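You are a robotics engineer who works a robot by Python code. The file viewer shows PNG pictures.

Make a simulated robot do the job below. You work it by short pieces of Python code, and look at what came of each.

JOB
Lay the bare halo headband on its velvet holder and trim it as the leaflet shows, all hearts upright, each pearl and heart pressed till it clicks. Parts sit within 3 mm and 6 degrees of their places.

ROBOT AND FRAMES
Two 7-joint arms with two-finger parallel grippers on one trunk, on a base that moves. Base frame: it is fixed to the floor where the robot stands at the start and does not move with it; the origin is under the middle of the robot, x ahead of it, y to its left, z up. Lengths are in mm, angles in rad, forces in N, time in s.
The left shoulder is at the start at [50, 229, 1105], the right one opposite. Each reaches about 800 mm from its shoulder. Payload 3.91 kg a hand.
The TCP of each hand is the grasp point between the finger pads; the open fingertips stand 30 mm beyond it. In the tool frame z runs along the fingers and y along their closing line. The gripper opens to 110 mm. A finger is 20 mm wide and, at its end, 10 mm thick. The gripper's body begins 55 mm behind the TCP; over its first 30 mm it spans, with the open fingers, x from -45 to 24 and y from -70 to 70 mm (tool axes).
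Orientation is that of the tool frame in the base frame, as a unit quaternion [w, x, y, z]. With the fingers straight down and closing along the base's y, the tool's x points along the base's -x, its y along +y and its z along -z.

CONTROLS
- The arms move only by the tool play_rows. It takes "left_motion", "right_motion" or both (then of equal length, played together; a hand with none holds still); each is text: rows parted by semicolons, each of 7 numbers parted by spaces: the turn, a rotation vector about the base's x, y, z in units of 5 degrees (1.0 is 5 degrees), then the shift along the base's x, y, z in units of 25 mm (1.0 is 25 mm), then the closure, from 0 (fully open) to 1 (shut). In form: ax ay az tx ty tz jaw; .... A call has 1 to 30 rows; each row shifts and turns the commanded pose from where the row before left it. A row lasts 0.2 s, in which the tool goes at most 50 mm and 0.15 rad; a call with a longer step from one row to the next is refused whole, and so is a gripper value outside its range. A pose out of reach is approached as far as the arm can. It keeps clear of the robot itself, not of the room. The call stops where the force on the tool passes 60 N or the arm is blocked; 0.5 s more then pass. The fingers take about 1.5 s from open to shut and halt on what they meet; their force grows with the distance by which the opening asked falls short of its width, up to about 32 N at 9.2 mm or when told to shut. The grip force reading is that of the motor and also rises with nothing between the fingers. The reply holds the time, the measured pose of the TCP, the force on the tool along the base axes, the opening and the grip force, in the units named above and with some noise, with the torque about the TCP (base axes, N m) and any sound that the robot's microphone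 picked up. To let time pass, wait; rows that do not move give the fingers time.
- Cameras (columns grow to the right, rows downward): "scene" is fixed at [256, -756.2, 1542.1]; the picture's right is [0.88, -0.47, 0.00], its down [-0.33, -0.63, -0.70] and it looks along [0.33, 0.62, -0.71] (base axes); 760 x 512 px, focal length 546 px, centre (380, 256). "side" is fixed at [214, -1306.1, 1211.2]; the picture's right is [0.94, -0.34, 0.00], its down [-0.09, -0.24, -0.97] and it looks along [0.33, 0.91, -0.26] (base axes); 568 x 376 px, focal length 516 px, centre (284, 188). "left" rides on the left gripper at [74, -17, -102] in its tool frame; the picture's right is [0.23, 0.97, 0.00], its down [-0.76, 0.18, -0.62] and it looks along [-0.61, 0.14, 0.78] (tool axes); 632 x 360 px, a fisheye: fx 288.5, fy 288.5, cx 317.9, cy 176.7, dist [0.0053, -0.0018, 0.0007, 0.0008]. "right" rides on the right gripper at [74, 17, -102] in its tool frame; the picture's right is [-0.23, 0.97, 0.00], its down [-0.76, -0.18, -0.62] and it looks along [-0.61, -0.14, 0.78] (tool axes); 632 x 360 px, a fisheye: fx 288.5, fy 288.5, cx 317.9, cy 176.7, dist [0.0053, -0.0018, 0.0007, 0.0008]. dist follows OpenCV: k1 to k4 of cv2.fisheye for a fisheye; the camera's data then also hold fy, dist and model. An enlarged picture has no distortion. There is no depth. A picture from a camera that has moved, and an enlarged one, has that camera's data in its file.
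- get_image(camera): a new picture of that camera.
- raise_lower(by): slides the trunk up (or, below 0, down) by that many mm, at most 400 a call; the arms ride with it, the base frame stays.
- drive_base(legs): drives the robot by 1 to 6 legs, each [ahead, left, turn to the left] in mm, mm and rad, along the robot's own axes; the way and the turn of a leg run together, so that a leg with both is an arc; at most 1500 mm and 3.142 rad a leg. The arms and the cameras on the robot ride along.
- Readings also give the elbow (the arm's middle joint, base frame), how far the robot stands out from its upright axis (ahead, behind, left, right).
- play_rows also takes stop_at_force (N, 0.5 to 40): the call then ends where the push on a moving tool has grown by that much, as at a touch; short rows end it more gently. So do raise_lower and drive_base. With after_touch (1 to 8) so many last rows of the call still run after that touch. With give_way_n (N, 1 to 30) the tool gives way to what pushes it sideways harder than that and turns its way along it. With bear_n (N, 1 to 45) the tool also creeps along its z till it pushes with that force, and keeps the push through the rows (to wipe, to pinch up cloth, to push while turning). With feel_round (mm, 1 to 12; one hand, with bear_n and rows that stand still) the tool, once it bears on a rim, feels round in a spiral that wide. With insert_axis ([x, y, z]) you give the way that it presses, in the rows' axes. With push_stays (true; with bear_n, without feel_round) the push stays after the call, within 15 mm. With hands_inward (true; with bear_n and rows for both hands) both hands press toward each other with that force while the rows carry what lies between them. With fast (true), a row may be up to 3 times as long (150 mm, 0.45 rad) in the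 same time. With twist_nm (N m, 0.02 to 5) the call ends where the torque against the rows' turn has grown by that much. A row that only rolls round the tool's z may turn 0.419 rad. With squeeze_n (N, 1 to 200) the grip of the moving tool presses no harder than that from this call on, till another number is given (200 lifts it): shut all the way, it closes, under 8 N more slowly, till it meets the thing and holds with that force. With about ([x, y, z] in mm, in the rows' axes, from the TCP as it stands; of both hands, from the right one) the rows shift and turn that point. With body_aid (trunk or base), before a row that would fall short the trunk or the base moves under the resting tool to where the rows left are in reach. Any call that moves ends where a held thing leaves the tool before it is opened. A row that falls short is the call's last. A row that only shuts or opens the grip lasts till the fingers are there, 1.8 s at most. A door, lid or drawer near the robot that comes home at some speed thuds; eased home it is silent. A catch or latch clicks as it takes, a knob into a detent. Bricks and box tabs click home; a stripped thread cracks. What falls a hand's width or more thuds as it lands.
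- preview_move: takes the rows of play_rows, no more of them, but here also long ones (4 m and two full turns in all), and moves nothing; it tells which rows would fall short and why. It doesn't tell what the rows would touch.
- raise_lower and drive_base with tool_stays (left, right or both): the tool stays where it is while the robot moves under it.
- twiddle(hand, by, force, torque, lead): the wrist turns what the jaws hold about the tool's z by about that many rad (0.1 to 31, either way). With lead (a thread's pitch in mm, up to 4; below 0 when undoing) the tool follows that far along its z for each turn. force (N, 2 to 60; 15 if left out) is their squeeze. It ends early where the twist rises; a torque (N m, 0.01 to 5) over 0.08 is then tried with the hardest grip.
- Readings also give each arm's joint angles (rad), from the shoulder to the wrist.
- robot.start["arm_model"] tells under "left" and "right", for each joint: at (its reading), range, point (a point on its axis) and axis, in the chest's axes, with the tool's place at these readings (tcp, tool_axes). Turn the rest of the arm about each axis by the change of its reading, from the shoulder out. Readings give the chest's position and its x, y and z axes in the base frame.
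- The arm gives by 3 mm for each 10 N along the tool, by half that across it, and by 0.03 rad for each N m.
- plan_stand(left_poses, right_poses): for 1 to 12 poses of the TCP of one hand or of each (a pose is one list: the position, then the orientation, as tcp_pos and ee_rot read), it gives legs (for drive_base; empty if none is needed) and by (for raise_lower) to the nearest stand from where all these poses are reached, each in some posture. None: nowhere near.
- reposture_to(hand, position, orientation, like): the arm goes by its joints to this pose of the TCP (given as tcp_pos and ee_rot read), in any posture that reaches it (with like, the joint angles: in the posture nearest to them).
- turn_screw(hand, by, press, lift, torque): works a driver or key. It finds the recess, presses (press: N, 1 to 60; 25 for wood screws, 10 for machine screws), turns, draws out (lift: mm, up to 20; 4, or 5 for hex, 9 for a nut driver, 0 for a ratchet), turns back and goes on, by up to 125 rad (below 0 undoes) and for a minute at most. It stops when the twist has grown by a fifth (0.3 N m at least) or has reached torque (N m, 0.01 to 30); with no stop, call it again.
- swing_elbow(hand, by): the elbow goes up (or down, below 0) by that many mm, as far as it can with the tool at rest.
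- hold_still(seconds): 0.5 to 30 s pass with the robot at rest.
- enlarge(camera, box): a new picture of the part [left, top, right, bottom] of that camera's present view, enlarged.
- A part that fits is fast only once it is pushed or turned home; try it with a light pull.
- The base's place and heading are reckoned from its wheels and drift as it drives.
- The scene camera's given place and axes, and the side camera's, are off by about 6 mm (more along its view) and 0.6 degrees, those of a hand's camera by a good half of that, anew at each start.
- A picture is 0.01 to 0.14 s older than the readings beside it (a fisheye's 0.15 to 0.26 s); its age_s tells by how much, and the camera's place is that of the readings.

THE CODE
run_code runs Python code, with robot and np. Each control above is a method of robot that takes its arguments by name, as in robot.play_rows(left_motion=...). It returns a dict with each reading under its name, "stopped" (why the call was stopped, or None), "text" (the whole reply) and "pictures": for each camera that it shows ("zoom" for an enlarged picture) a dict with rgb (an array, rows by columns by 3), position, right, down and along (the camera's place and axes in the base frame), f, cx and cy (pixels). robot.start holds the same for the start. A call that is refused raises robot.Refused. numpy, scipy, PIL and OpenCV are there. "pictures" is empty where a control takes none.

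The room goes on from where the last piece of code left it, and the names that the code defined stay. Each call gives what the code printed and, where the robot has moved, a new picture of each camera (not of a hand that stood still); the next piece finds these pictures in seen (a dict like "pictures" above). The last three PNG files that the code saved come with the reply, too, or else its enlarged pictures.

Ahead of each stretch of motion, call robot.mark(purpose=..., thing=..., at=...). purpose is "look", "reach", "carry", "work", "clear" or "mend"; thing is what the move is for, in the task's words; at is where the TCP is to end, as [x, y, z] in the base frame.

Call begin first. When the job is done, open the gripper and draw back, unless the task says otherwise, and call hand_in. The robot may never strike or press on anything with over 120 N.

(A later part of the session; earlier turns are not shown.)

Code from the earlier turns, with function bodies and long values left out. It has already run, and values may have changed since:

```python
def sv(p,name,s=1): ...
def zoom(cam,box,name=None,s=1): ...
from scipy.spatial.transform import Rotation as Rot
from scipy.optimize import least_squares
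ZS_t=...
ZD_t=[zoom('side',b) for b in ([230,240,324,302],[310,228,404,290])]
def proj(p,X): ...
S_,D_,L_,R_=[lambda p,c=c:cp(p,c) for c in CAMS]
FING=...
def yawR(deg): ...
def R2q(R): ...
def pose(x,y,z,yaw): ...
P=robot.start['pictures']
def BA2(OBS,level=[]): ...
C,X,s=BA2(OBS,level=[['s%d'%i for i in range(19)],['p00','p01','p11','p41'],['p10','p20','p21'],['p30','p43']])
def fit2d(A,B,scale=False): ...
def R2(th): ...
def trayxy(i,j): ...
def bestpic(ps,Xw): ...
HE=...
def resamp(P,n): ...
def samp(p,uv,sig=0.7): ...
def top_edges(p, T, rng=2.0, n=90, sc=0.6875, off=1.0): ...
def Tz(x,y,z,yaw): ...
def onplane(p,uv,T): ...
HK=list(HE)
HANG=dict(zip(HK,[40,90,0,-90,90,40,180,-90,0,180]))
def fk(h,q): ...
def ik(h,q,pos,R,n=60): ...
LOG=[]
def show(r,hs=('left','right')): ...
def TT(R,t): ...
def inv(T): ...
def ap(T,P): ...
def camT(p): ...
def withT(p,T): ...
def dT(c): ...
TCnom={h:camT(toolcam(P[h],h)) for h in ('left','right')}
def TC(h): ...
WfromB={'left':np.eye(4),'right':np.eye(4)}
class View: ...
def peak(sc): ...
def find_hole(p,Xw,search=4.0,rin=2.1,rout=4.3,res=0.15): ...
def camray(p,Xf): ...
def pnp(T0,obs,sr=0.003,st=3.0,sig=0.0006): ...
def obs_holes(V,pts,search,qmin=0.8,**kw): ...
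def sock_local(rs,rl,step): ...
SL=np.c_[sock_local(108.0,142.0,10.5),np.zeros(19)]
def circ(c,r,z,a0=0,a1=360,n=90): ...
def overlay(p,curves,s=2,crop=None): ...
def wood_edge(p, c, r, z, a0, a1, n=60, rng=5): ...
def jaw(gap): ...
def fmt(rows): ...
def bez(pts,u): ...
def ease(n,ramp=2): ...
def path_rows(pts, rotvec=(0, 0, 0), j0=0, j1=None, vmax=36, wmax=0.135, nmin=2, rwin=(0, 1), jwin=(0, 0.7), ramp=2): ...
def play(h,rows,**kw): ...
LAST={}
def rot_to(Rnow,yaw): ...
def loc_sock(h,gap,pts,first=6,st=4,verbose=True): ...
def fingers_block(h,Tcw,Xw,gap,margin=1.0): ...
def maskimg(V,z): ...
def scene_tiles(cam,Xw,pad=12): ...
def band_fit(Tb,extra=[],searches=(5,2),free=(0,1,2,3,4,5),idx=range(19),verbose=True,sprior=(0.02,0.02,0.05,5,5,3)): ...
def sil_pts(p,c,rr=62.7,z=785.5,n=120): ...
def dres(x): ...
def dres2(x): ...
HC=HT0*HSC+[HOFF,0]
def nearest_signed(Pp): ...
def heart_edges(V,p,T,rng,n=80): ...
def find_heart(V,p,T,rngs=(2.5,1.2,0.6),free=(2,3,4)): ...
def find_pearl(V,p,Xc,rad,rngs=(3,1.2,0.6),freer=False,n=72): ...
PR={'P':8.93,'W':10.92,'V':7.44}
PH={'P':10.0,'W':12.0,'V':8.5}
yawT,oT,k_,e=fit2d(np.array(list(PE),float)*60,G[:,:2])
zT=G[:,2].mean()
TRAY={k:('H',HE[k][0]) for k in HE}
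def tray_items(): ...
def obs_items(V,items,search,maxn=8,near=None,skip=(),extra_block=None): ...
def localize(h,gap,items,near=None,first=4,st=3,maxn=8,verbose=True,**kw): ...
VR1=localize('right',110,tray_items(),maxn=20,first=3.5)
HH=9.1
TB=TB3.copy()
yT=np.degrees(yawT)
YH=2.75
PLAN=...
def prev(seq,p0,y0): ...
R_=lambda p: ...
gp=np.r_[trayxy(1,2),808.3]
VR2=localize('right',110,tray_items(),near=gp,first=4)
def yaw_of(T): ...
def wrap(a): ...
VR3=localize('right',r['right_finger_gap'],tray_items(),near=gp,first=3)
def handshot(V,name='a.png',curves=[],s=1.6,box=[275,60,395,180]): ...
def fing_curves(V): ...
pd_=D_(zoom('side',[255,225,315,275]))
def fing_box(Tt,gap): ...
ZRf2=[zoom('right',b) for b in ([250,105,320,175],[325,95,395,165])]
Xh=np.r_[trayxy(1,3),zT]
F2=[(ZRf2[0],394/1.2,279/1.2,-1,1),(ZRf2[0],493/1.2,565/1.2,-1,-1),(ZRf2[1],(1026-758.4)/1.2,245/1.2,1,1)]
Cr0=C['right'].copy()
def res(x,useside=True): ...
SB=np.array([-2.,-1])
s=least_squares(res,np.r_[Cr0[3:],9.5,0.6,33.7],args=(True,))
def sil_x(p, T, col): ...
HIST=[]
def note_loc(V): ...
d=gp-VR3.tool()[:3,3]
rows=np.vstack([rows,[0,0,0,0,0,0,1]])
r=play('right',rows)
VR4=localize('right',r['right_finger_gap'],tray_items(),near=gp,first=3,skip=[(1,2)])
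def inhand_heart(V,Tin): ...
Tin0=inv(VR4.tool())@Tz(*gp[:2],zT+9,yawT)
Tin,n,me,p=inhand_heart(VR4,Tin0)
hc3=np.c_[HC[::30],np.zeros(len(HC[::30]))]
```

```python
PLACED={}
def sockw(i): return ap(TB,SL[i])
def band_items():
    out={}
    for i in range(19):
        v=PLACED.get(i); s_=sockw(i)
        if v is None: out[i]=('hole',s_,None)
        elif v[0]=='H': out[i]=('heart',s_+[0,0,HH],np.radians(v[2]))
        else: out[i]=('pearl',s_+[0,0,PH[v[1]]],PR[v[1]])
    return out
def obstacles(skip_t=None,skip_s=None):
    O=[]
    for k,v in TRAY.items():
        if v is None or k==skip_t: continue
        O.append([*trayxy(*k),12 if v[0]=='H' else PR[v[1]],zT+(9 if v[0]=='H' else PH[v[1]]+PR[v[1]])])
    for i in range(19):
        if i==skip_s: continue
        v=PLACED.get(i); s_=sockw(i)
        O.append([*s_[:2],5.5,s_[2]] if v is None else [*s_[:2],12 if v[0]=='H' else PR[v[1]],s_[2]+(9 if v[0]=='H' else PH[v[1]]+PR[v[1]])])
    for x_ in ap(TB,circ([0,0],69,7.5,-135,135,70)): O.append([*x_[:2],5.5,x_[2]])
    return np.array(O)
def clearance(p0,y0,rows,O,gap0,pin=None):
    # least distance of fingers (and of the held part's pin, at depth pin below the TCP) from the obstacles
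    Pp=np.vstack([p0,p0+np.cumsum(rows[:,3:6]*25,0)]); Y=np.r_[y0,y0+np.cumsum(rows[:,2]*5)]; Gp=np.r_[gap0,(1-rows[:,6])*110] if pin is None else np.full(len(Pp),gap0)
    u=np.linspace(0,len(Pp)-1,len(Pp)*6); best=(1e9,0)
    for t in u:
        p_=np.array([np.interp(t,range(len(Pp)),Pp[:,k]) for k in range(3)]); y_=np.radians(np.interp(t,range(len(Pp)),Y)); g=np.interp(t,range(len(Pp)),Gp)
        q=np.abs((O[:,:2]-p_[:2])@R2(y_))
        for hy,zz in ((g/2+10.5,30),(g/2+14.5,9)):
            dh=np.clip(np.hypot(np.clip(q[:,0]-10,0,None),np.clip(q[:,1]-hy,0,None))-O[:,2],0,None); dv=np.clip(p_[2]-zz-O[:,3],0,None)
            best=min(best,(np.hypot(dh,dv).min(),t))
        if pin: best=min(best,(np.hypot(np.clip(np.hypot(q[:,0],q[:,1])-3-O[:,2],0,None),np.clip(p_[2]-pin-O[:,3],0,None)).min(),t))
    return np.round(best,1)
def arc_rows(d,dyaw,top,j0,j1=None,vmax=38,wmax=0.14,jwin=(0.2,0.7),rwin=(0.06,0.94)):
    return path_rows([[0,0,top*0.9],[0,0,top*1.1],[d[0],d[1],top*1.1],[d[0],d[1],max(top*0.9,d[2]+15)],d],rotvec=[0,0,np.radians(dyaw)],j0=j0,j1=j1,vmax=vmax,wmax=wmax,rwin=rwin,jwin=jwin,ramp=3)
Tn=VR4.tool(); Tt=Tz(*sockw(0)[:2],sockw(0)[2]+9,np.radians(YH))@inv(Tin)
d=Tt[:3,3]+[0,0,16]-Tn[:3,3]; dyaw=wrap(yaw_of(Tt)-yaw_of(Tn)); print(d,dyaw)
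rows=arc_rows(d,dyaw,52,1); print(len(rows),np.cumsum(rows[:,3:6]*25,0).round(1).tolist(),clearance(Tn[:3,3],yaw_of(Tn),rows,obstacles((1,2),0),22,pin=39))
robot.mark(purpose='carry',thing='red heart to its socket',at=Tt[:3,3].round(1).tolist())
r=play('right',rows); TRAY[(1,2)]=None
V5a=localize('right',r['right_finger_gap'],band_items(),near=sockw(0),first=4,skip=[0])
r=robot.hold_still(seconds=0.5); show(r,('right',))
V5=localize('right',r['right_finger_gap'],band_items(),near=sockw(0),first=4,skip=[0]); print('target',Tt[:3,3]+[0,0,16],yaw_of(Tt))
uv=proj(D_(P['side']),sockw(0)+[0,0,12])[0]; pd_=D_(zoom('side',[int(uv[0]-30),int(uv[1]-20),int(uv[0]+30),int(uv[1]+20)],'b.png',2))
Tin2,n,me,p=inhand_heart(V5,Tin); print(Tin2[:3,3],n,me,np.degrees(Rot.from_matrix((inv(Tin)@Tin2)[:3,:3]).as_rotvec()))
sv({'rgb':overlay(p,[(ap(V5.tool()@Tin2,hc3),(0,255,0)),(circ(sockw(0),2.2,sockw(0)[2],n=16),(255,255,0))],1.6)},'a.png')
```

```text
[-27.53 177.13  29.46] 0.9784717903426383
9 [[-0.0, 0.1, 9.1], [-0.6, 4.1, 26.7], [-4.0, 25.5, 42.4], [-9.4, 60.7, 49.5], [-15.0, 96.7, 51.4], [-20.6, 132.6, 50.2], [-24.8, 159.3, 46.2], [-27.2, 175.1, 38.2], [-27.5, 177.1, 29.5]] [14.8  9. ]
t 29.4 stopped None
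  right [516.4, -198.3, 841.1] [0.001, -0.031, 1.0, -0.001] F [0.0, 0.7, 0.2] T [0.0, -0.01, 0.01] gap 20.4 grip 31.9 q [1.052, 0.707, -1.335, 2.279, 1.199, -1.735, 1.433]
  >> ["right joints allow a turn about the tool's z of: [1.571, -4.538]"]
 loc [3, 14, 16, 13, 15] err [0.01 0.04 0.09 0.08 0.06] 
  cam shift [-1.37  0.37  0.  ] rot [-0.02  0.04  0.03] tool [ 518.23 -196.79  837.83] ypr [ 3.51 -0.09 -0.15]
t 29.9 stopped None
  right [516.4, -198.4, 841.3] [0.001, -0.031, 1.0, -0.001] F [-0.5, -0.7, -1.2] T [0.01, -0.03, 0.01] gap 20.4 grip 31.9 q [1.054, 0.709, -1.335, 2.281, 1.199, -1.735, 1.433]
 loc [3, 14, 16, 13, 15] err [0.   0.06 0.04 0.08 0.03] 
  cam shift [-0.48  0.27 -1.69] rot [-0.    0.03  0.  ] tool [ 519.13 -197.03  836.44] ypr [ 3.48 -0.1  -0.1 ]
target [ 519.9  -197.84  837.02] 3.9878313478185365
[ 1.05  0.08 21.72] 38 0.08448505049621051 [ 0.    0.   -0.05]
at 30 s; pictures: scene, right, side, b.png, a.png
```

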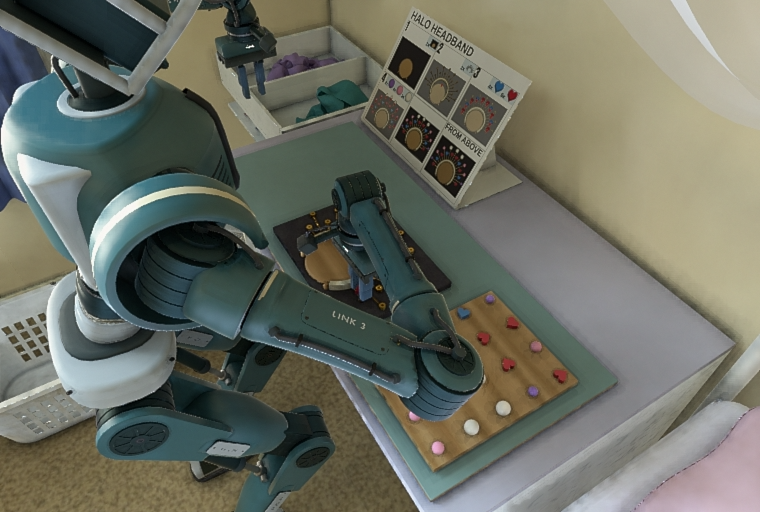

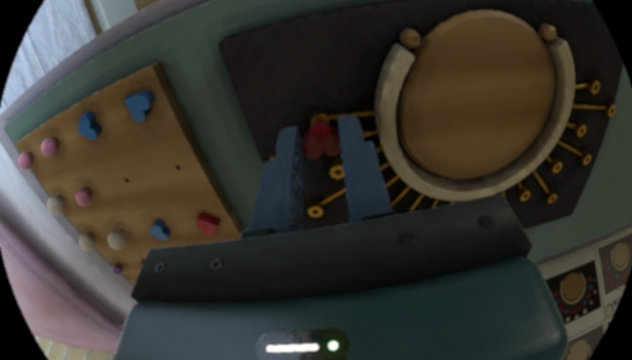

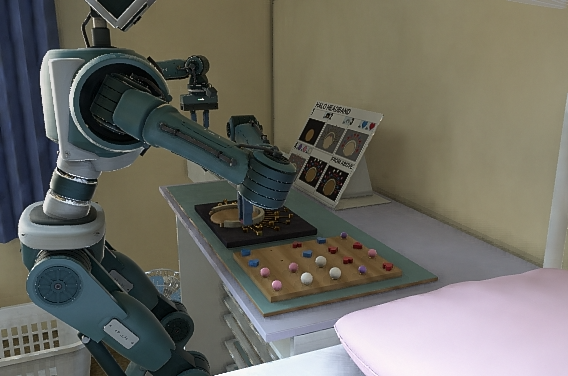

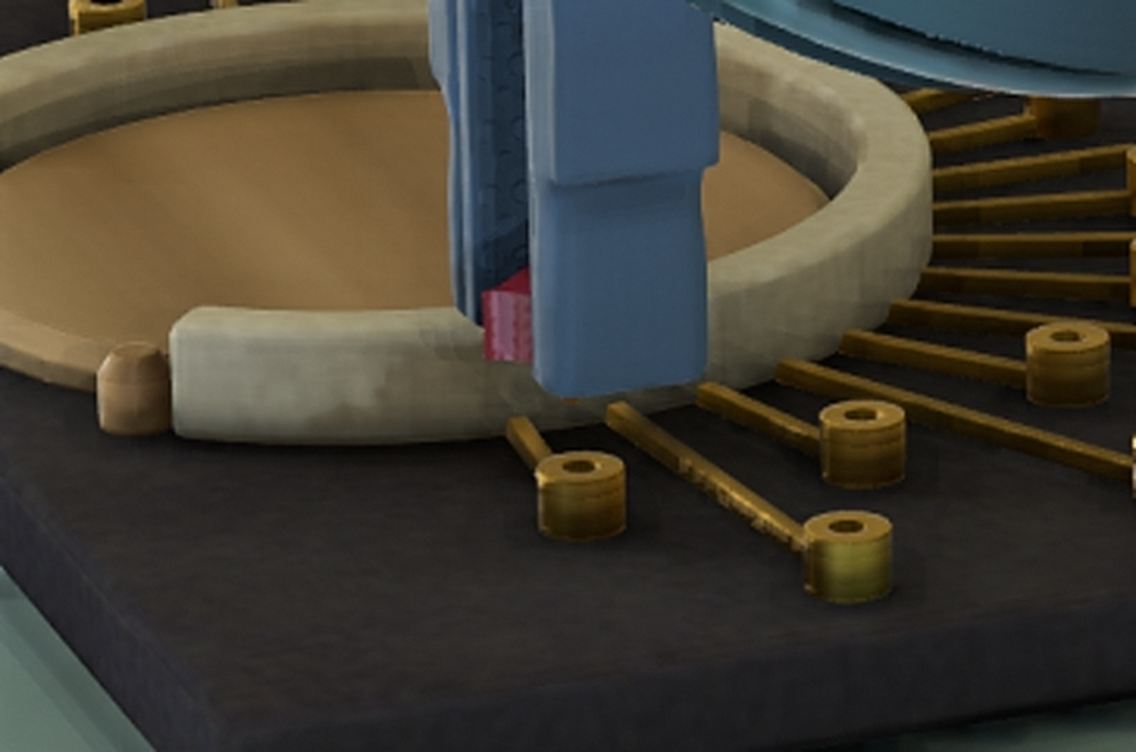

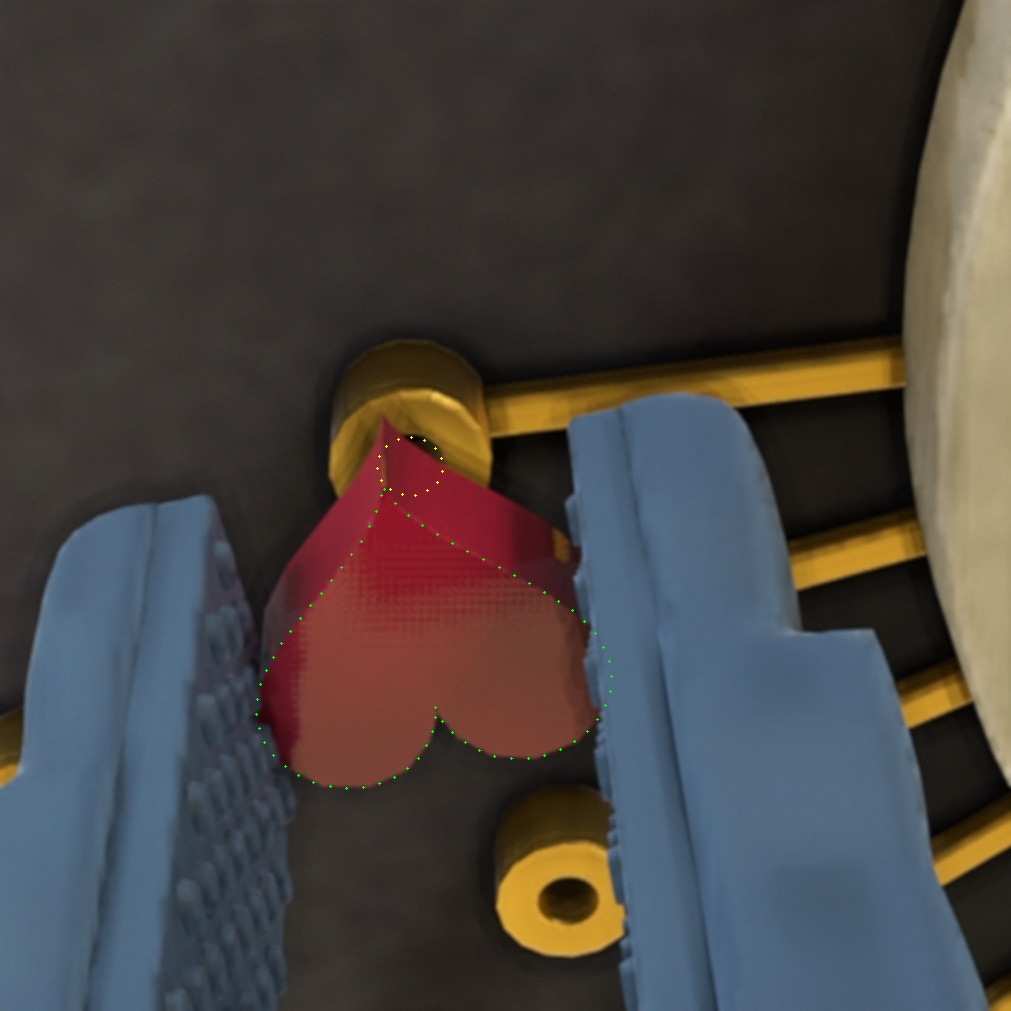

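```python
print(r['right_elbow']); note_loc(V5)
Tin=Tin2; Tn=V5.tool(); Tt=Tz(*sockw(0)[:2],sockw(0)[2]+9,np.radians(YH))@inv(Tin); d=Tt[:3,3]-Tn[:3,3]; dyaw=wrap(yaw_of(Tt)-yaw_of(Tn)); print(d,dyaw)
rows=[[0,0,dyaw/5,d[0]/25,d[1]/25,-3/25,1],[0,0,0,0,0,-3/25,1]]+[[0,0,0,0,0,-1.5/25,1]]*8
r=play('right',np.array(rows),stop_at_force=3)
r=robot.hold_still(seconds=0.5); show(r,('right',))
V6=localize('right',r['right_finger_gap'],band_items(),near=sockw(0),first=3,skip=[0]); print('target',Tt[:3,3],yaw_of(Tt))
Tin2,n,me,p=inhand_heart(V6,Tin); print(Tin2[:3,3],n,me,np.degrees(Rot.from_matrix((inv(Tin)@Tin2)[:3,:3]).as_rotvec()))
sv({'rgb':overlay(p,[(ap(V6.tool()@Tin2,hc3),(0,255,0)),(circ(sockw(0),2.2,sockw(0)[2],n=16),(255,255,0))],1.6)},'a.png')
pd_=D_(zoom('side',[int(uv[0]-30),int(uv[1]-20),int(uv[0]+30),int(uv[1]+20)],'b.png',2))
```

```text
[474.0, -491.3, 989.8]
[  0.72  -0.77 -15.43] 0.5590458699500971
t 32.5 stopped stopped in row 10 (right hand): the force on the tool changed by as much as was asked; the commanded pose now lies on the row's line, as far along as the tool got
  right [517.3, -199.6, 824.5] [0.002, -0.039, 0.999, -0.001] F [0.1, 0.6, 0.8] T [-0.01, 0.05, -0.01] gap 20.4 grip 32.2 q [1.026, 0.712, -1.36, 2.26, 1.155, -1.707, 1.4]
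  >> ["right joints allow a turn about the tool's z of: [1.745, -4.538]", 'heard: snap', "stopped in row 10 (right hand): the force on the tool changed by as much as was asked; the commanded pose now lies on the row's line, as far along as the tool got"]
t 33.0 stopped None
  right [517.3, -199.6, 824.5] [0.002, -0.039, 0.999, -0.001] F [0.3, -0.4, 0.1] T [-0.04, 0.0, 0.0] gap 20.4 grip 31.9 q [1.026, 0.712, -1.36, 2.26, 1.155, -1.707, 1.4]
 loc [3, 14, 13] err [0.02 0.05 0.08] 
  cam shift [ 0.6  -0.77 -0.61] rot [ 0.04  0.   -0.07] tool [ 520.16 -197.78  821.07] ypr [ 4.34 -0.08 -0.14]
target [ 519.85 -197.81  821.02] 4.038518977463845
[ 1.08  0.07 21.72] 38 0.07140622460644769 [ 0.   -0.    0.22]
at 33 s; pictures: scene, right, side, a.png, b.png
```

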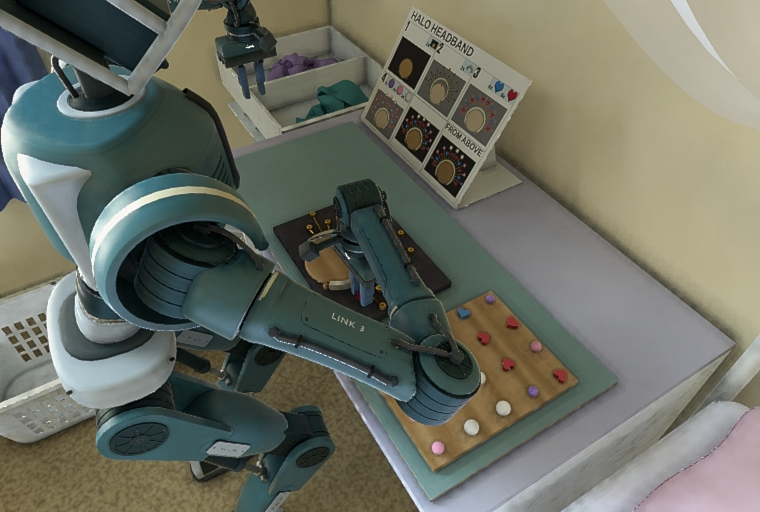

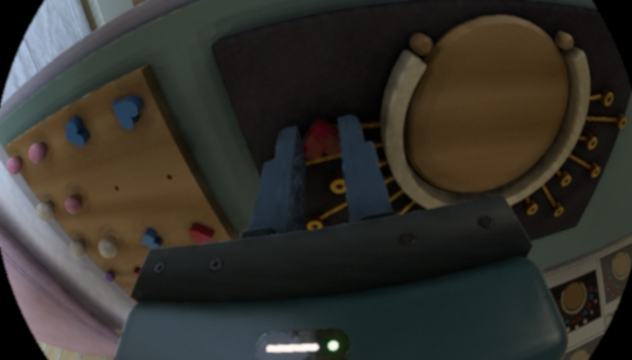

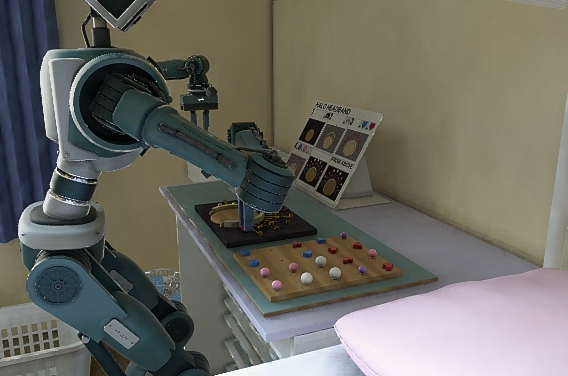

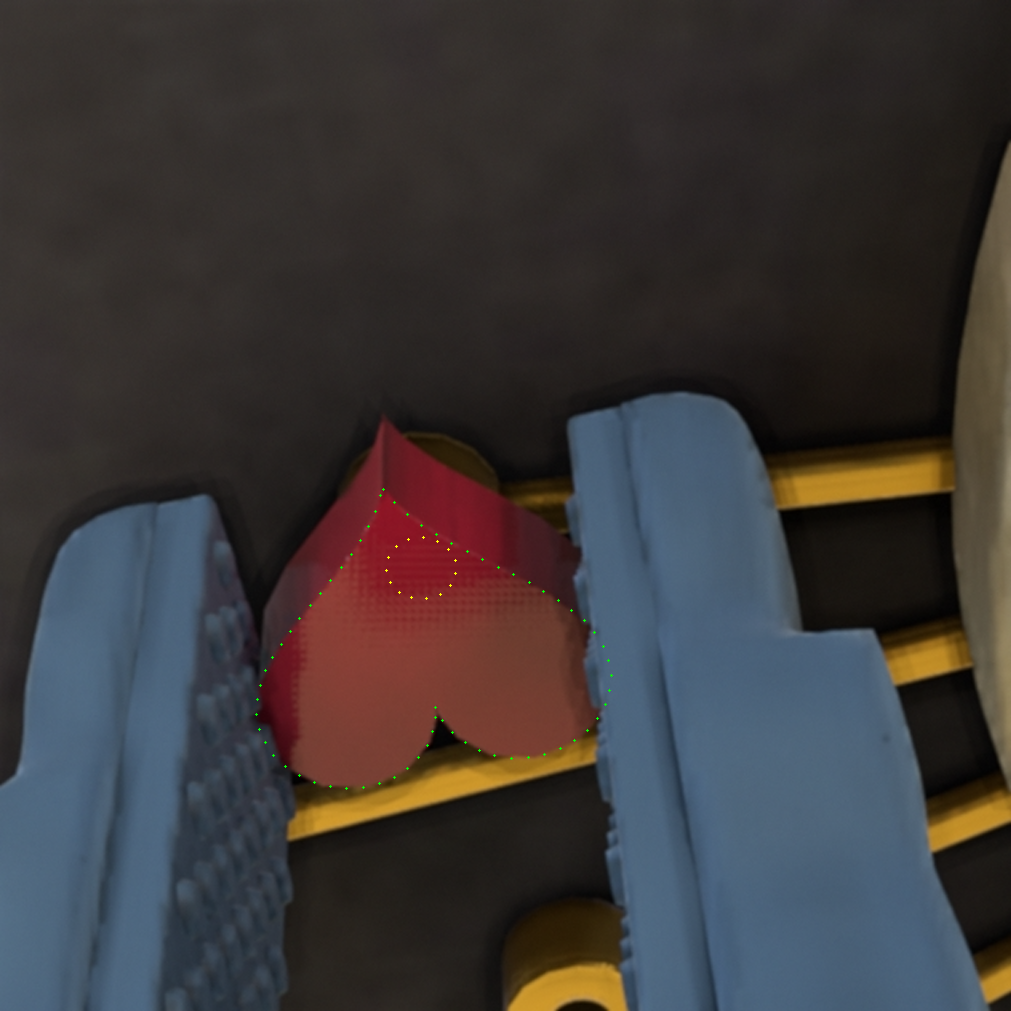

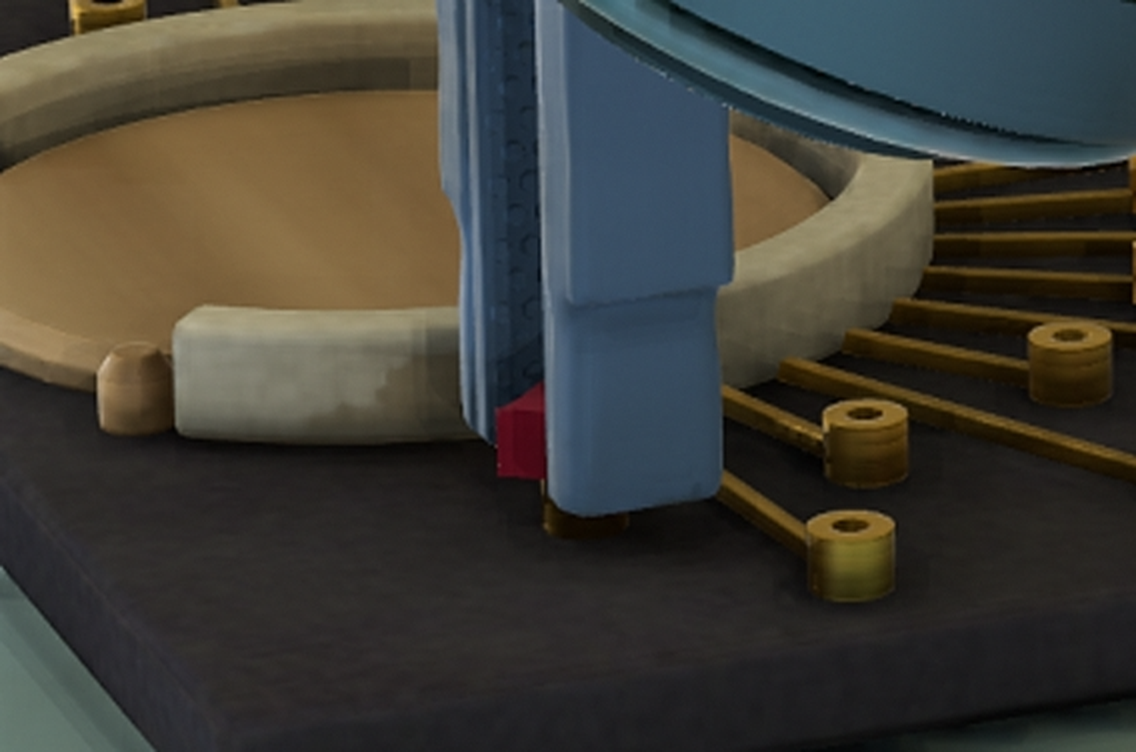

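```python
robot.mark(purpose='work',thing='red heart: light pull to check the click',at=(Tt[:3,3]+[0,0,2]).round(1).tolist())
r=play('right',np.array([[0,0,0,0,0,1/25,1]]*2+[[0,0,0,0,0,0,1]]*3))
V7=localize('right',r['right_finger_gap'],band_items(),near=sockw(0),first=3,skip=[0]); print('before',V6.tool()[:3,3])
pd_=D_(zoom('side',[int(uv[0]-30),int(uv[1]-20),int(uv[0]+30),int(uv[1]+20)],'b.png',2))
```

```text
t 34.1 stopped None
  right [518.1, -197.6, 827.3] [0.002, -0.039, 0.999, -0.001] F [0.6, 0.0, -1.2] T [-0.05, 0.03, -0.02] gap 20.4 grip 31.9 q [1.03, 0.707, -1.358, 2.262, 1.161, -1.712, 1.405]
  >> ["right joints allow a turn about the tool's z of: [1.745, -4.538]"]
NO FEATURES
before [ 520.16 -197.78  821.07]
at 34 s; pictures: scene, side, b.png
```

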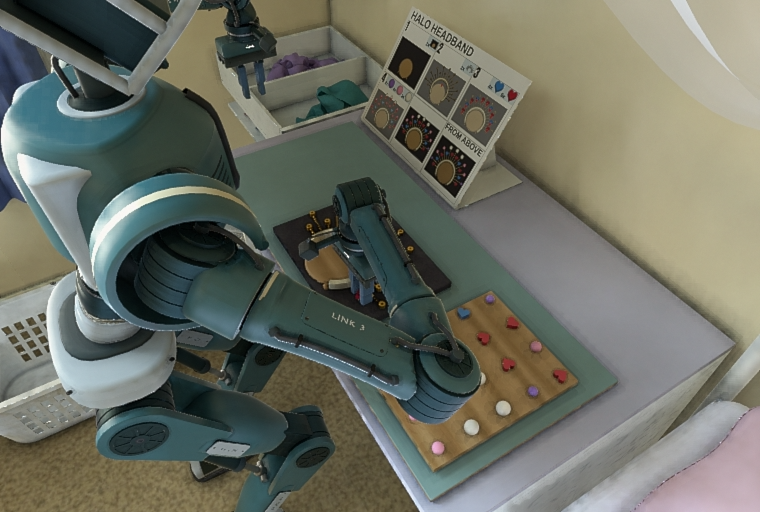

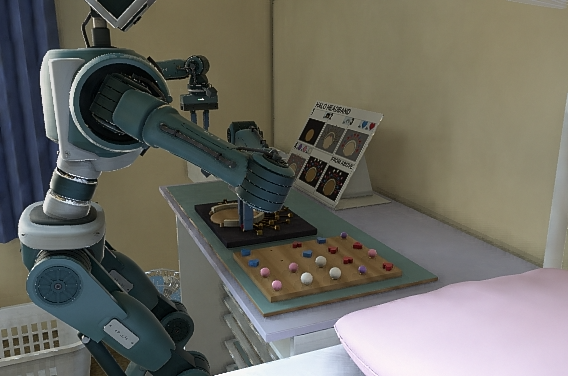

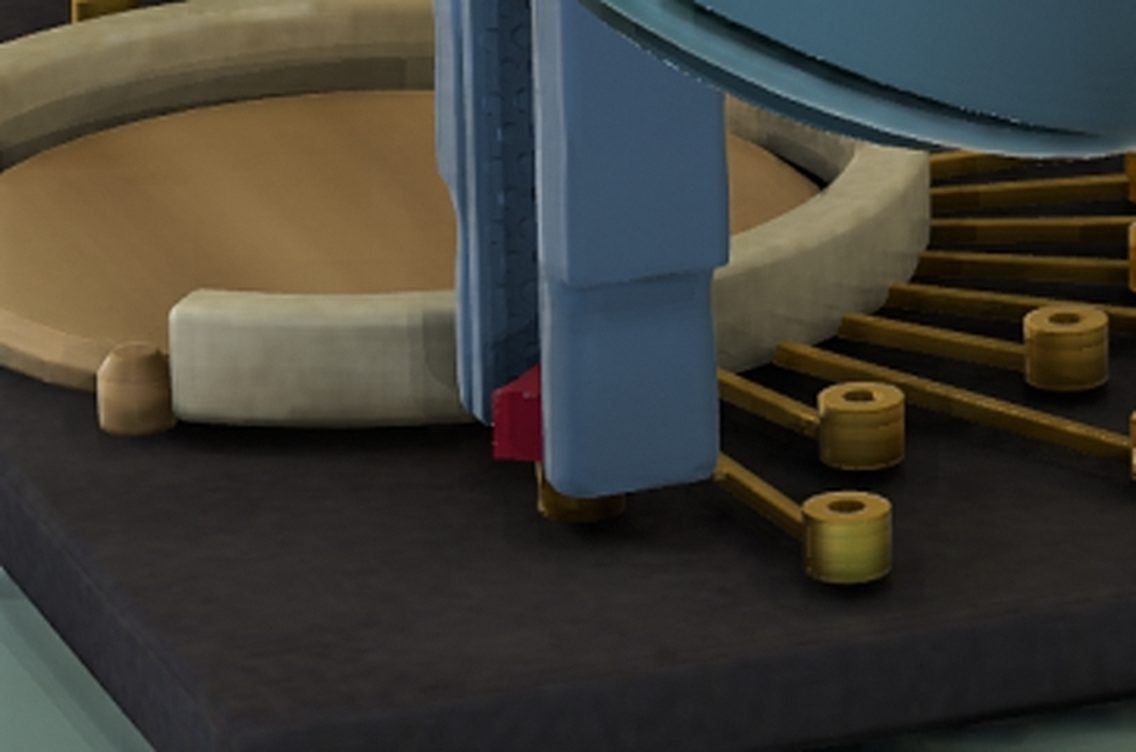

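```python
r=play('right',np.array([[0,0,0,0,0,-1/25,1]]*2+[[0,0,0,0,0,-0.4/25,1]]))
PLACED[0]=('H','R',YH)
class FakeV(View):
    def __init__(s,Tt,gap): s.h='right'; s.gap=gap; s.T=Tt@TC('right')
def seeable(Tt,gap,items,skip):
    V=FakeV(Tt,gap); out=[]
    for k,(kind,Xw,a) in items.items():
        if k==skip: continue
        rr=4.5 if kind=='hole' else (10 if kind=='heart' else a)
        ring=Xw+rr*np.array([[0,0,0],[1,0,0],[-1,0,0],[0,1,0],[0,-1,0],[.7,.7,0],[.7,-.7,0],[-.7,.7,0],[-.7,-.7,0]]); vis=V.visible(ring,0.8)
        if not((kind=='hole' and not vis.all()) or vis.sum()<6): out.append(k)
    return out
keep=dict(PLACED)
for k,i,g in PLAN[1:]:
    ly=YH+(180 if g else 0); print(i,ly,seeable(TT(yawR(ly),sockw(i)+[0,0,31+14]),22,band_items(),i)); PLACED[i]=('H','R',YH)
for i in range(1,19,2):
    print(i,[(y_,seeable(TT(yawR(y_),sockw(i)+[0,0,35+14]),20,band_items(),i)) for y_ in (YH,YH+10.5*(i-9))]); PLACED[i]=('P','P')
PLACED.clear(); PLACED.update(keep)
```

```text
t 34.8 stopped None
  right [517.1, -197.9, 825.4] [0.002, -0.039, 0.999, 0.0] F [-0.7, -0.5, 1.1] T [-0.01, 0.04, 0.01] gap 20.4 grip 31.8 q [1.026, 0.707, -1.36, 2.258, 1.154, -1.707, 1.401]
  >> ["right joints allow a turn about the tool's z of: [1.745, -4.538]"]
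2 2.75 [0, 1, 6, 8, 10, 12, 13, 14]
4 2.75 [0, 1, 2, 3, 5, 8, 9, 10, 11, 12, 13, 14, 16]
6 2.75 [1, 2, 3, 4, 8, 9, 10, 11, 12, 13, 14, 15]
8 182.75 [1, 2, 3, 4, 5, 6, 7, 9, 10, 11, 12, 13, 14, 15, 16, 17]
10 2.75 [0, 1, 2, 3, 4, 5, 6, 7, 8, 12, 13, 14, 15]
12 2.75 [0, 1, 2, 3, 4, 5, 6, 7, 8, 11, 13, 14, 15]
14 2.75 [0, 1, 2, 3, 4, 5, 6, 7, 8, 9, 10, 15, 16, 17]
16 2.75 [0, 1, 2, 3, 4, 5, 6, 8, 10, 13, 17, 18]
18 2.75 [0, 1, 2, 3, 4, 14, 16]
1 [(2.75, [0, 2, 4, 5, 6, 11, 12, 13]), (-81.25, [0, 2, 3, 4, 5])]
3 [(2.75, [1, 2, 4, 6, 7, 8, 9, 10, 11, 12, 13]), (-60.25, [0, 1, 2, 4, 5, 6, 7])]
5 [(2.75, [3, 4, 6, 7, 8, 9, 10, 11, 12, 13, 14]), (-39.25, [0, 1, 2, 3, 4, 6, 7, 8, 9])]
7 [(2.75, [3, 4, 5, 6, 8, 9, 10, 11, 12, 13]), (-18.25, [0, 1, 2, 3, 4, 5, 6, 8, 9, 10, 11])]
9 [(2.75, [1, 3, 4, 5, 6, 7, 8, 10, 11, 12, 13]), (2.75, [1, 3, 4, 5, 6, 7, 8, 10, 11, 12, 13])]
11 [(2.75, [2, 3, 4, 5, 6, 7, 8, 9, 10, 12, 13]), (23.75, [3, 4, 5, 6, 7, 8, 9, 10, 12, 13, 14, 15])]
13 [(2.75, [2, 3, 4, 5, 6, 7, 8, 9, 10, 12, 14, 15]), (44.75, [5, 7, 8, 9, 10, 11, 12, 14, 15, 16, 17])]
15 [(2.75, [2, 3, 4, 5, 6, 7, 8, 9, 10, 11, 12, 14, 16, 17, 18]), (65.75, [7, 8, 9, 10, 11, 12, 13, 14, 16, 17, 18])]
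17 [(2.75, [0, 1, 2, 3, 4, 5, 6, 12, 15, 18]), (86.75, [9, 10, 11, 12, 13, 14, 15, 16, 18])]
at 35 s; pictures: scene, side
```

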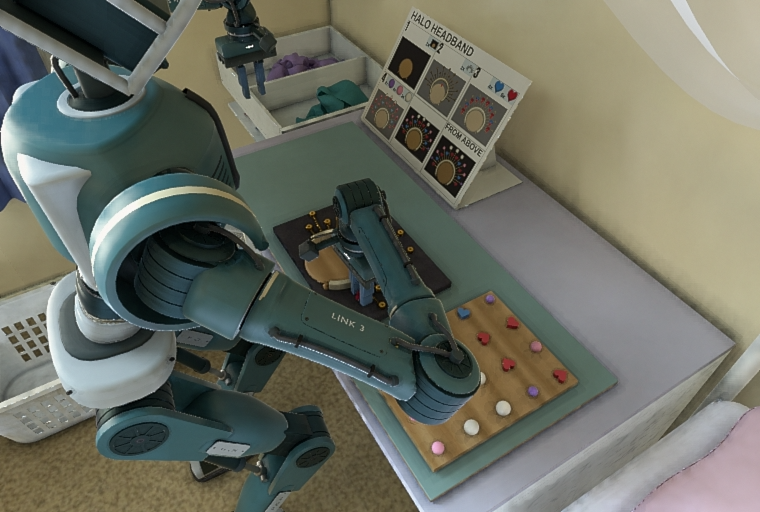

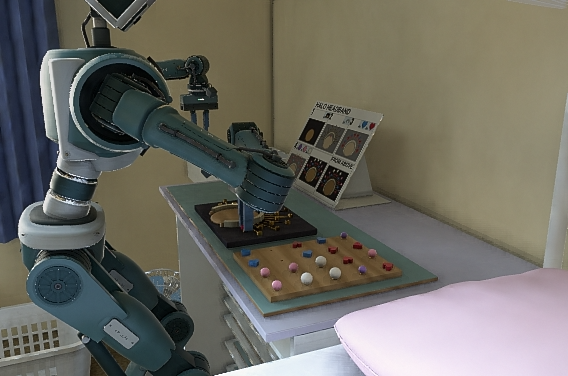

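```python
def pnp(T0,obs,sr=0.002,st=3.0,sig=0.0006,sy=0.008):
    Xw=np.array([o[1] for o in obs]); D=np.array([o[2] for o in obs]); wt=np.array([0.5 if (len(o)>4 and o[4]) else 1 for o in obs])
    def mk(c): return TT(Rot.from_rotvec(c[:3]).as_matrix()@T0[:3,:3],T0[:3,3]+c[3:])
    def res(c):
        Xc=ap(inv(mk(c)),Xw); e=np.cross(Xc/np.linalg.norm(Xc,axis=1)[:,None],D)/sig
        w=1/(1+(e**2).sum(1)/9)**0.25
        return np.r_[(e*w[:,None]).ravel(),c[:3]/[sr,sr,sy],c[3:]/st]
    s=least_squares(res,np.zeros(6),x_scale=[.001]*3+[1]*3); T=mk(s.x)
    return T,np.linalg.norm(np.cross(ap(inv(T),Xw),D),axis=1)
def loc(gap,items,near,skip=(),guess=None,maxn=8,need=3):
    V=View('right',gap)
    if guess is not None:
        V.T0[:3,3]+=0.6*(guess-V.tool()[:3,3]); V.T=V.T0.copy()
    for se in (3.5,2.0,1.2):
        ob=obs_items(V,items,se,maxn,near,skip=skip)
        if not ob and se==3.5: ob=obs_items(V,items,6,maxn,near,skip=skip)
        if not ob: raise RuntimeError('no features')
        V.T,e=pnp(V.T0,ob)
        if len(ob)>4 and e.max()>0.35:
            ob=[o for o,ee in zip(ob,e) if ee<0.35 or ee<e.max()]; V.T,e=pnp(V.T0,ob)
    V.ob=ob; V.e=e; Tt=V.tool()
    print(' loc',[o[0] for o in ob],e.round(2),'tool',Tt[:3,3],'ypr',Rot.from_matrix(Tt[:3,:3]@yawR(0).T).as_euler('ZYX',degrees=True),'' if guess is None else 'off %s'%(Tt[:3,3]-guess))
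    if len(ob)<need or np.median(e)>0.2 or (guess is not None and np.abs(Tt[:3,3]-guess).max()>4): raise RuntimeError('doubtful location')
    note_loc(V); return V
def go(rows,**kw):
    r=robot.play_rows(right_motion=fmt(rows),**kw); LAST['right']=r; LOG.append(r)
    extra=[l for l in r['text'].split('\n') if not any(l.startswith(k) for k in ('time_s','left_','right_','trunk','robot x','stands','chest','right joints'))]
    print(' t',r['time_s'],'rows',len(rows),'F',r['right_ft_force'],'gap',r['right_finger_gap'],'elbow',r['right_elbow'],'q',r['right_joint angles'],[e[:70] for e in extra])
    return r
def check(rows):
    t=robot.preview_move(right_motion=fmt(rows))['text']
    if 'every row is in reach' not in t: raise RuntimeError(t)
CUR={'p':V6.tool()[:3,3].copy(),'yaw':yaw_of(V6.tool()),'gap':20.4,'sock':0}
def setcur(V):
    CUR['p']=V.tool()[:3,3].copy(); CUR['yaw']=CUR['yaw']+wrap(yaw_of(V.tool())-CUR['yaw'])
NAME={'R':'red heart','B':'blue heart','P':'pink pearl','W':'white pearl','V':'purple pearl'}
def width(v): return 21.8 if v[0]=='H' else 2*PR[v[1]]+0.15
def grip_z(v): return zT+31.8 if v[0]=='H' else zT+PH[v[1]]+24.5
def top_z(v): return zT+9 if v[0]=='H' else zT+PH[v[1]]+PR[v[1]]
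def reach(k,yaw,release=True):
    v=TRAY[k]; gp=np.r_[trayxy(*k),grip_z(v)]; hov=np.r_[gp[:2],top_z(v)+30+6]; g1=width(v)+11; g0=CUR['gap']+7.5
    d=hov-CUR['p']
    for top in (42,48,54,60,66):
        rows=arc_rows(d,yaw-CUR['yaw'],top,jaw(g0),jaw(g1) if abs(g1-g0)>3.2 else jaw(g0),jwin=(0.3,0.3001))
        O=obstacles(k,CUR['sock']); cl=clearance(CUR['p'],CUR['yaw'],rows,O,g0)
        pl=obstacles(k,None)[[np.argmin(np.linalg.norm(obstacles(k,None)[:,:2]-sockw(CUR['sock'])[:2],axis=1))]]
        cum=np.cumsum(rows[:,3:6]*25,0); hz=np.interp(3.0,np.r_[0,np.linalg.norm(cum[:,:2],axis=1)],np.r_[0,cum[:,2]])
        if (cl[0]>=6 or cl[1]<0.8) and CUR['p'][2]+hz-30>pl[0,3]+3: break
    print('reach',k,NAME[v[1]],'top',top,'clear',cl,'rise at 3 mm',round(hz,1))
    check(rows)
    robot.mark(purpose='clear',thing=CUR.get('thing','red heart'),at=CUR['p'].round(1).tolist())
    r=go(np.array([[0,0,0,0,0,0,jaw(g0)]]))
    if r['right_finger_gap']<g0-2: raise RuntimeError('fingers not open')
    robot.mark(purpose='reach',thing=NAME[v[1]],at=gp.round(1).tolist())
    r=go(rows); CUR.update(p=hov,yaw=yaw,gap=(1-rows[-1,6])*110,thing=NAME[v[1]])
    if r['stopped']: raise RuntimeError(r['stopped'])
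    robot.hold_still(seconds=0.5)
def inhand_pearl(V,Tin,rad):
    p=withT(robot.enlarge(camera='right',box=[275,75,385,185])['pictures']['zoom'],V.T); Tt=V.tool(); X0=(Tt@Tin)[:3,3]
    Xf,n,me,_=find_pearl(V,p,X0,rad,rngs=(1.8,1.0,0.6))
    if Xf is None: return None,0,9,p
    o=ap(inv(Tt),p['position']); dd=ap(inv(Tt),Xf)-o; T=Tin.copy(); T[:3,3]=o+dd*(Tin[2,3]-o[2])/dd[2]
    return T,n,me,p
def inhand(V,Tin,v,name=None):
    T,n,me,p=inhand_heart(V,Tin) if v[0]=='H' else inhand_pearl(V,Tin,PR[v[1]])
    if T is None: sv(p,'a.png'); raise RuntimeError('part not found in hand')
    print('  in hand',T[:3,3],'moved',T[:3,3]-Tin[:3,3],'turned %.2f'%np.degrees(Rot.from_matrix((inv(Tin)@T)[:3,:3]).as_rotvec()[2]),n,round(me,3))
    if v[0]=='H': cv=ap(V.tool()@T,hc3)
    else:
        Xc=(V.tool()@T)[:3,3]; w=Xc-p['position']; w/=np.linalg.norm(w); e1=np.cross(w,[0,0,1.]); e1/=np.linalg.norm(e1); e2=np.cross(w,e1); a=np.linspace(0,6.28,40)[:,None]; cv=Xc+PR[v[1]]*(np.cos(a)*e1+np.sin(a)*e2)
    SHOTS.append(overlay(p,[(cv,(0,255,0))],1)[100:560,90:550])
    if n<20 or me>0.15 or np.linalg.norm(T[:3,3]-Tin[:3,3])>1.6: raise RuntimeError('doubtful part in hand')
    return T
SHOTS=[]
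def shots(name='a.png'):
    if SHOTS:
        S=SHOTS[-6:]; S+= [np.zeros_like(S[0])]*((-len(S))%3 if len(S)>3 else 0)
        sv({'rgb':np.vstack([np.hstack(S[i:i+3]) for i in range(0,len(S),3)])},name); SHOTS.clear()
def grasp(k):
    v=TRAY[k]; it=tray_items(); gp=np.r_[trayxy(*k),grip_z(v)]
    V=loc(CUR['gap'],it,gp,guess=CUR['p']); want=CUR['yaw']; setcur(V)
    own=[(o,e) for o,e in zip(V.ob,V.e) if o[0]==k]
    if own and own[0][1]>0.35: raise RuntimeError('part is not where expected')
    d=gp-CUR['p']; dy=want-CUR['yaw']; dy=dy if abs(dy)>0.5 else 0
    rows=path_rows([[d[0],d[1],d[2]*.35],d],rotvec=[0,0,np.radians(dy)],j0=jaw(CUR['gap']),vmax=7,ramp=1)
    r=go(np.vstack([rows,[0,0,0,0,0,0,1]]))
    if r['stopped'] or abs(r['right_finger_gap']-width(v))>3: raise RuntimeError('bad grasp')
    robot.hold_still(seconds=0.5)
    CUR['gap']=r['right_finger_gap']; V=loc(width(v)-1,it,gp,skip=[k],guess=gp); setcur(V)
    Tin=inv(V.tool())@Tz(*it[k][1],it[k][2] if v[0]=='H' else 0)
    CUR['Tin']=inhand(V,Tin,v); CUR['part']=v; CUR['from']=k
def seat(i,v,yaw=None):
    s_=sockw(i); Tin=CUR['Tin']
    if v[0]=='H': return Tz(*s_[:2],s_[2]+9,np.radians(YH))@inv(Tin)
    R=yawR(yaw); return TT(R,s_+[0,0,PH[v[1]]]-R@Tin[:3,3])
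def carry(i,yaw):
    v=CUR['part']; k=CUR['from']; Tt=seat(i,v,yaw); yaw=yaw+wrap(yaw_of(Tt)-yaw); hov=Tt[:3,3]+[0,0,14]; d=hov-CUR['p']
    pin=CUR['Tin'][2,3]+(9 if v[0]=='H' else PH[v[1]])+7
    for top in (46,52,58,64,70,76):
        rows=arc_rows(d,yaw-CUR['yaw'],top,1); cl=clearance(CUR['p'],CUR['yaw'],rows,obstacles(k,i),width(v),pin=pin)
        if cl[0]>=9 or cl[1]>len(rows)-0.5: break
    print('carry to',i,'top',top,'clear',cl); check(rows)
    robot.mark(purpose='carry',thing=NAME[v[1]]+' to its socket on the headband',at=Tt[:3,3].round(1).tolist())
    r=go(rows); TRAY[k]=None; CUR.update(p=hov,yaw=yaw)
    if r['stopped'] or abs(r['right_finger_gap']-CUR['gap'])>1.2: raise RuntimeError('trouble on the way')
    robot.hold_still(seconds=0.5)
def press(i,force=5):
    v=CUR['part']; V=loc(width(v)-1,band_items(),sockw(i),skip=[i],guess=CUR['p']); setcur(V)
    CUR['Tin']=inhand(V,CUR['Tin'],v); Tt=seat(i,v,CUR['yaw'])
    if v[0]=='H': dy=wrap(yaw_of(Tt)-CUR['yaw'])
    else: dy=0
    if abs(dy)<0.6: dy=0
    Rn=Rot.from_euler('z',dy,degrees=True).as_matrix()@V.tool()[:3,:3]
    tipin=CUR['Tin'][:3,3]+[0,0,(9 if v[0]=='H' else PH[v[1]])+3]
    d=(sockw(i)-[0,0,3])-Rn@tipin-CUR['p']; print('  press d',d,'dyaw %.2f'%dy)
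    rest=-d[2]+4.5-5; n=int(np.ceil(rest/2.0))
    rows=np.array([[0,0,dy/5,d[0]/25,d[1]/25,-2.5/25,1],[0,0,0,0,0,-2.5/25,1]]+[[0,0,0,0,0,-rest/n/25,1]]*n)
    robot.mark(purpose='work',thing='press the '+NAME[v[1]]+' till it clicks',at=(CUR['p']+d).round(1).tolist())
    r=go(rows,stop_at_force=force); tgt=CUR['p']+d; CUR.update(p=tgt,yaw=CUR['yaw']+dy,sock=i)
    heard=[l for l in r['text'].split('\n') if l.startswith('heard')]
    r2=robot.hold_still(seconds=0.5); heard+=[l for l in r2['text'].split('\n') if l.startswith('heard')]
    V=loc(width(v)-1,band_items(),sockw(i),skip=[i],guess=None,need=2); setcur(V); T=inhand(V,CUR['Tin'],v)
    Tp=V.tool()@T; off=Tp[:3,3]-sockw(i)-[0,0,9 if v[0]=='H' else PH[v[1]]]; yw=np.degrees(np.arctan2(Tp[1,0],Tp[0,0]))
    print('  SEATED?',heard,'off',off,'yaw %.1f'%yw if v[0]=='H' else '','F',r2['right_ft_force'])
    if not any('snap' in h or 'click' in h for h in heard) or abs(off[2])>1.0: raise RuntimeError('no click')
    PLACED[i]=(v[0],v[1],yw); CUR['part']=None
k,i,g=PLAN[1]
try:
    reach(k,yT+HANG[k]+g); grasp(k)
finally: shots()
```

```text
reach (0, 3) blue heart top 42 clear [8.6 0. ] rise at 3 mm 21.5
 t 35.4 rows 1 F [0.8, -0.6, -0.1] gap 27.6 elbow [469.7, -492.6, 982.8] q [1.025, 0.707, -1.361, 2.258, 1.152, -1.705, 1.401] []
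 t 37.7 rows 9 F [0.5, -0.3, -0.3] gap 32.1 elbow [360.3, -591.1, 1041.6] q [0.958, 1.232, -1.333, 2.456, 1.18, -1.503, 0.466] []
 loc [(0, 3), (0, 2), (1, 2), (0, 1), (2, 2), (2, 1), (0, 0), (1, 0)] [0.03 0.06 0.04 0.02 0.03 0.07 0.04 0.09] tool [ 484.42 -317.29  821.75] ypr [42.56 -0.23  0.17] off [ 0.98  0.07 -0.09]
 t 39.6 rows 3 F [0.3, -0.2, 0.6] gap 20.3 elbow [359.8, -592.7, 1039.0] q [0.929, 1.225, -1.354, 2.442, 1.134, -1.478, 0.466] []
 loc [(0, 2), (1, 2), (0, 1), (1, 1), (2, 2), (2, 1), (0, 0), (1, 0)] [0.04 0.08 0.04 0.05 0.02 0.08 0.05 0.04] tool [ 483.56 -317.29  809.08] ypr [42.59 -0.26  0.22] off [0.13 0.06 0.44]
  in hand [ 0.13  0.02 23.14] moved [-0.11  0.07  0.  ] turned -0.09 42 0.04
at 40 s; pictures: scene, right, side, a.png
```

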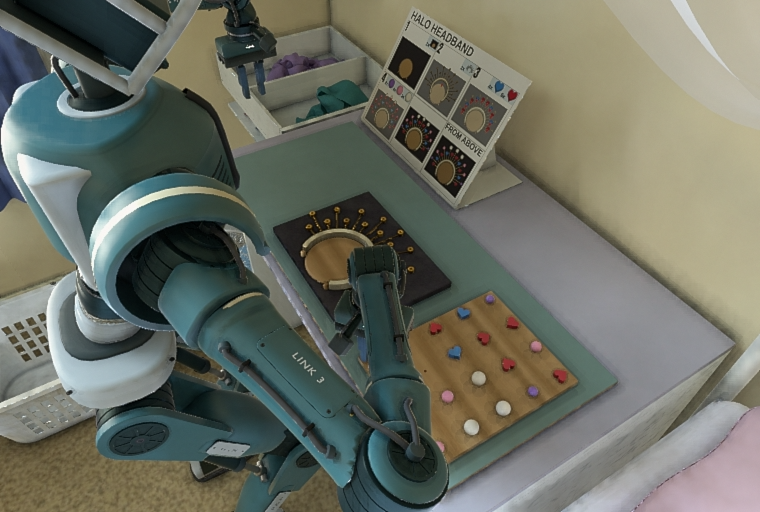

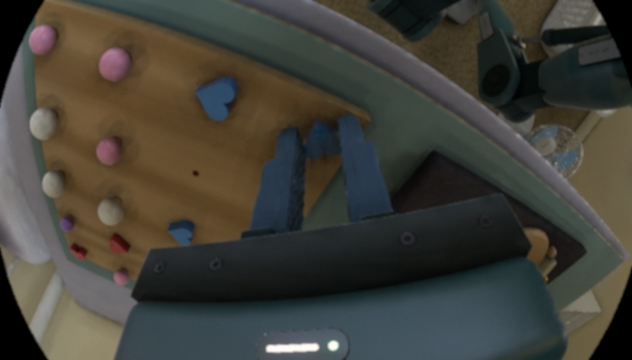

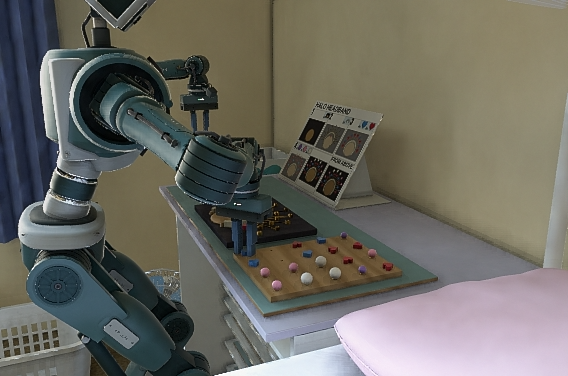

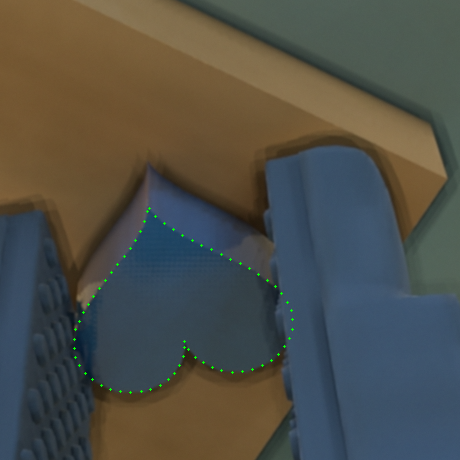

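```python
try:
    carry(2,YH); press(2)
finally: shots()
```

```text
carry to 2 top 46 clear [13.5  9. ]
 t 42.3 rows 9 F [0.0, 0.4, 0.0] gap 20.3 elbow [485.9, -485.7, 988.9] q [1.07, 0.663, -1.307, 2.143, 1.204, -1.728, 1.347] []
 loc [0, 1, 6, 8, 10, 12, 14, 13] [0.04 0.07 0.07 0.05 0.04 0.04 0.05 0.09] tool [ 556.95 -192.66  835.58] ypr [ 2.7  -0.22 -0.09] off [-0.82 -0.71 -0.86]
  in hand [ 0.09  0.01 23.14] moved [-0.04 -0.01  0.  ] turned -0.21 38 0.059
  press d [  0.74   0.86 -13.14] dyaw 0.00
 t 45.1 rows 9 F [-0.4, -0.6, 1.1] gap 20.3 elbow [482.2, -481.8, 985.0] q [1.047, 0.663, -1.325, 2.128, 1.171, -1.705, 1.337] ['heard: snap', 'stopped in row 9 (right hand): the force on the tool changed by as muc']
 loc [0, 1, 6, 12, 14, 13] [0.04 0.07 0.09 0.04 0.06 0.04] tool [ 557.71 -191.8   822.7 ] ypr [ 2.75 -0.3  -0.08] 
  in hand [ 0.1   0.04 23.14] moved [0.01 0.03 0.  ] turned 0.21 40 0.054
  SEATED? ['heard: snap'] off [-0.01  0.05  0.26] yaw 2.9 F [0.8, 0.1, 0.0]
at 46 s; pictures: scene, right, side, a.png
```

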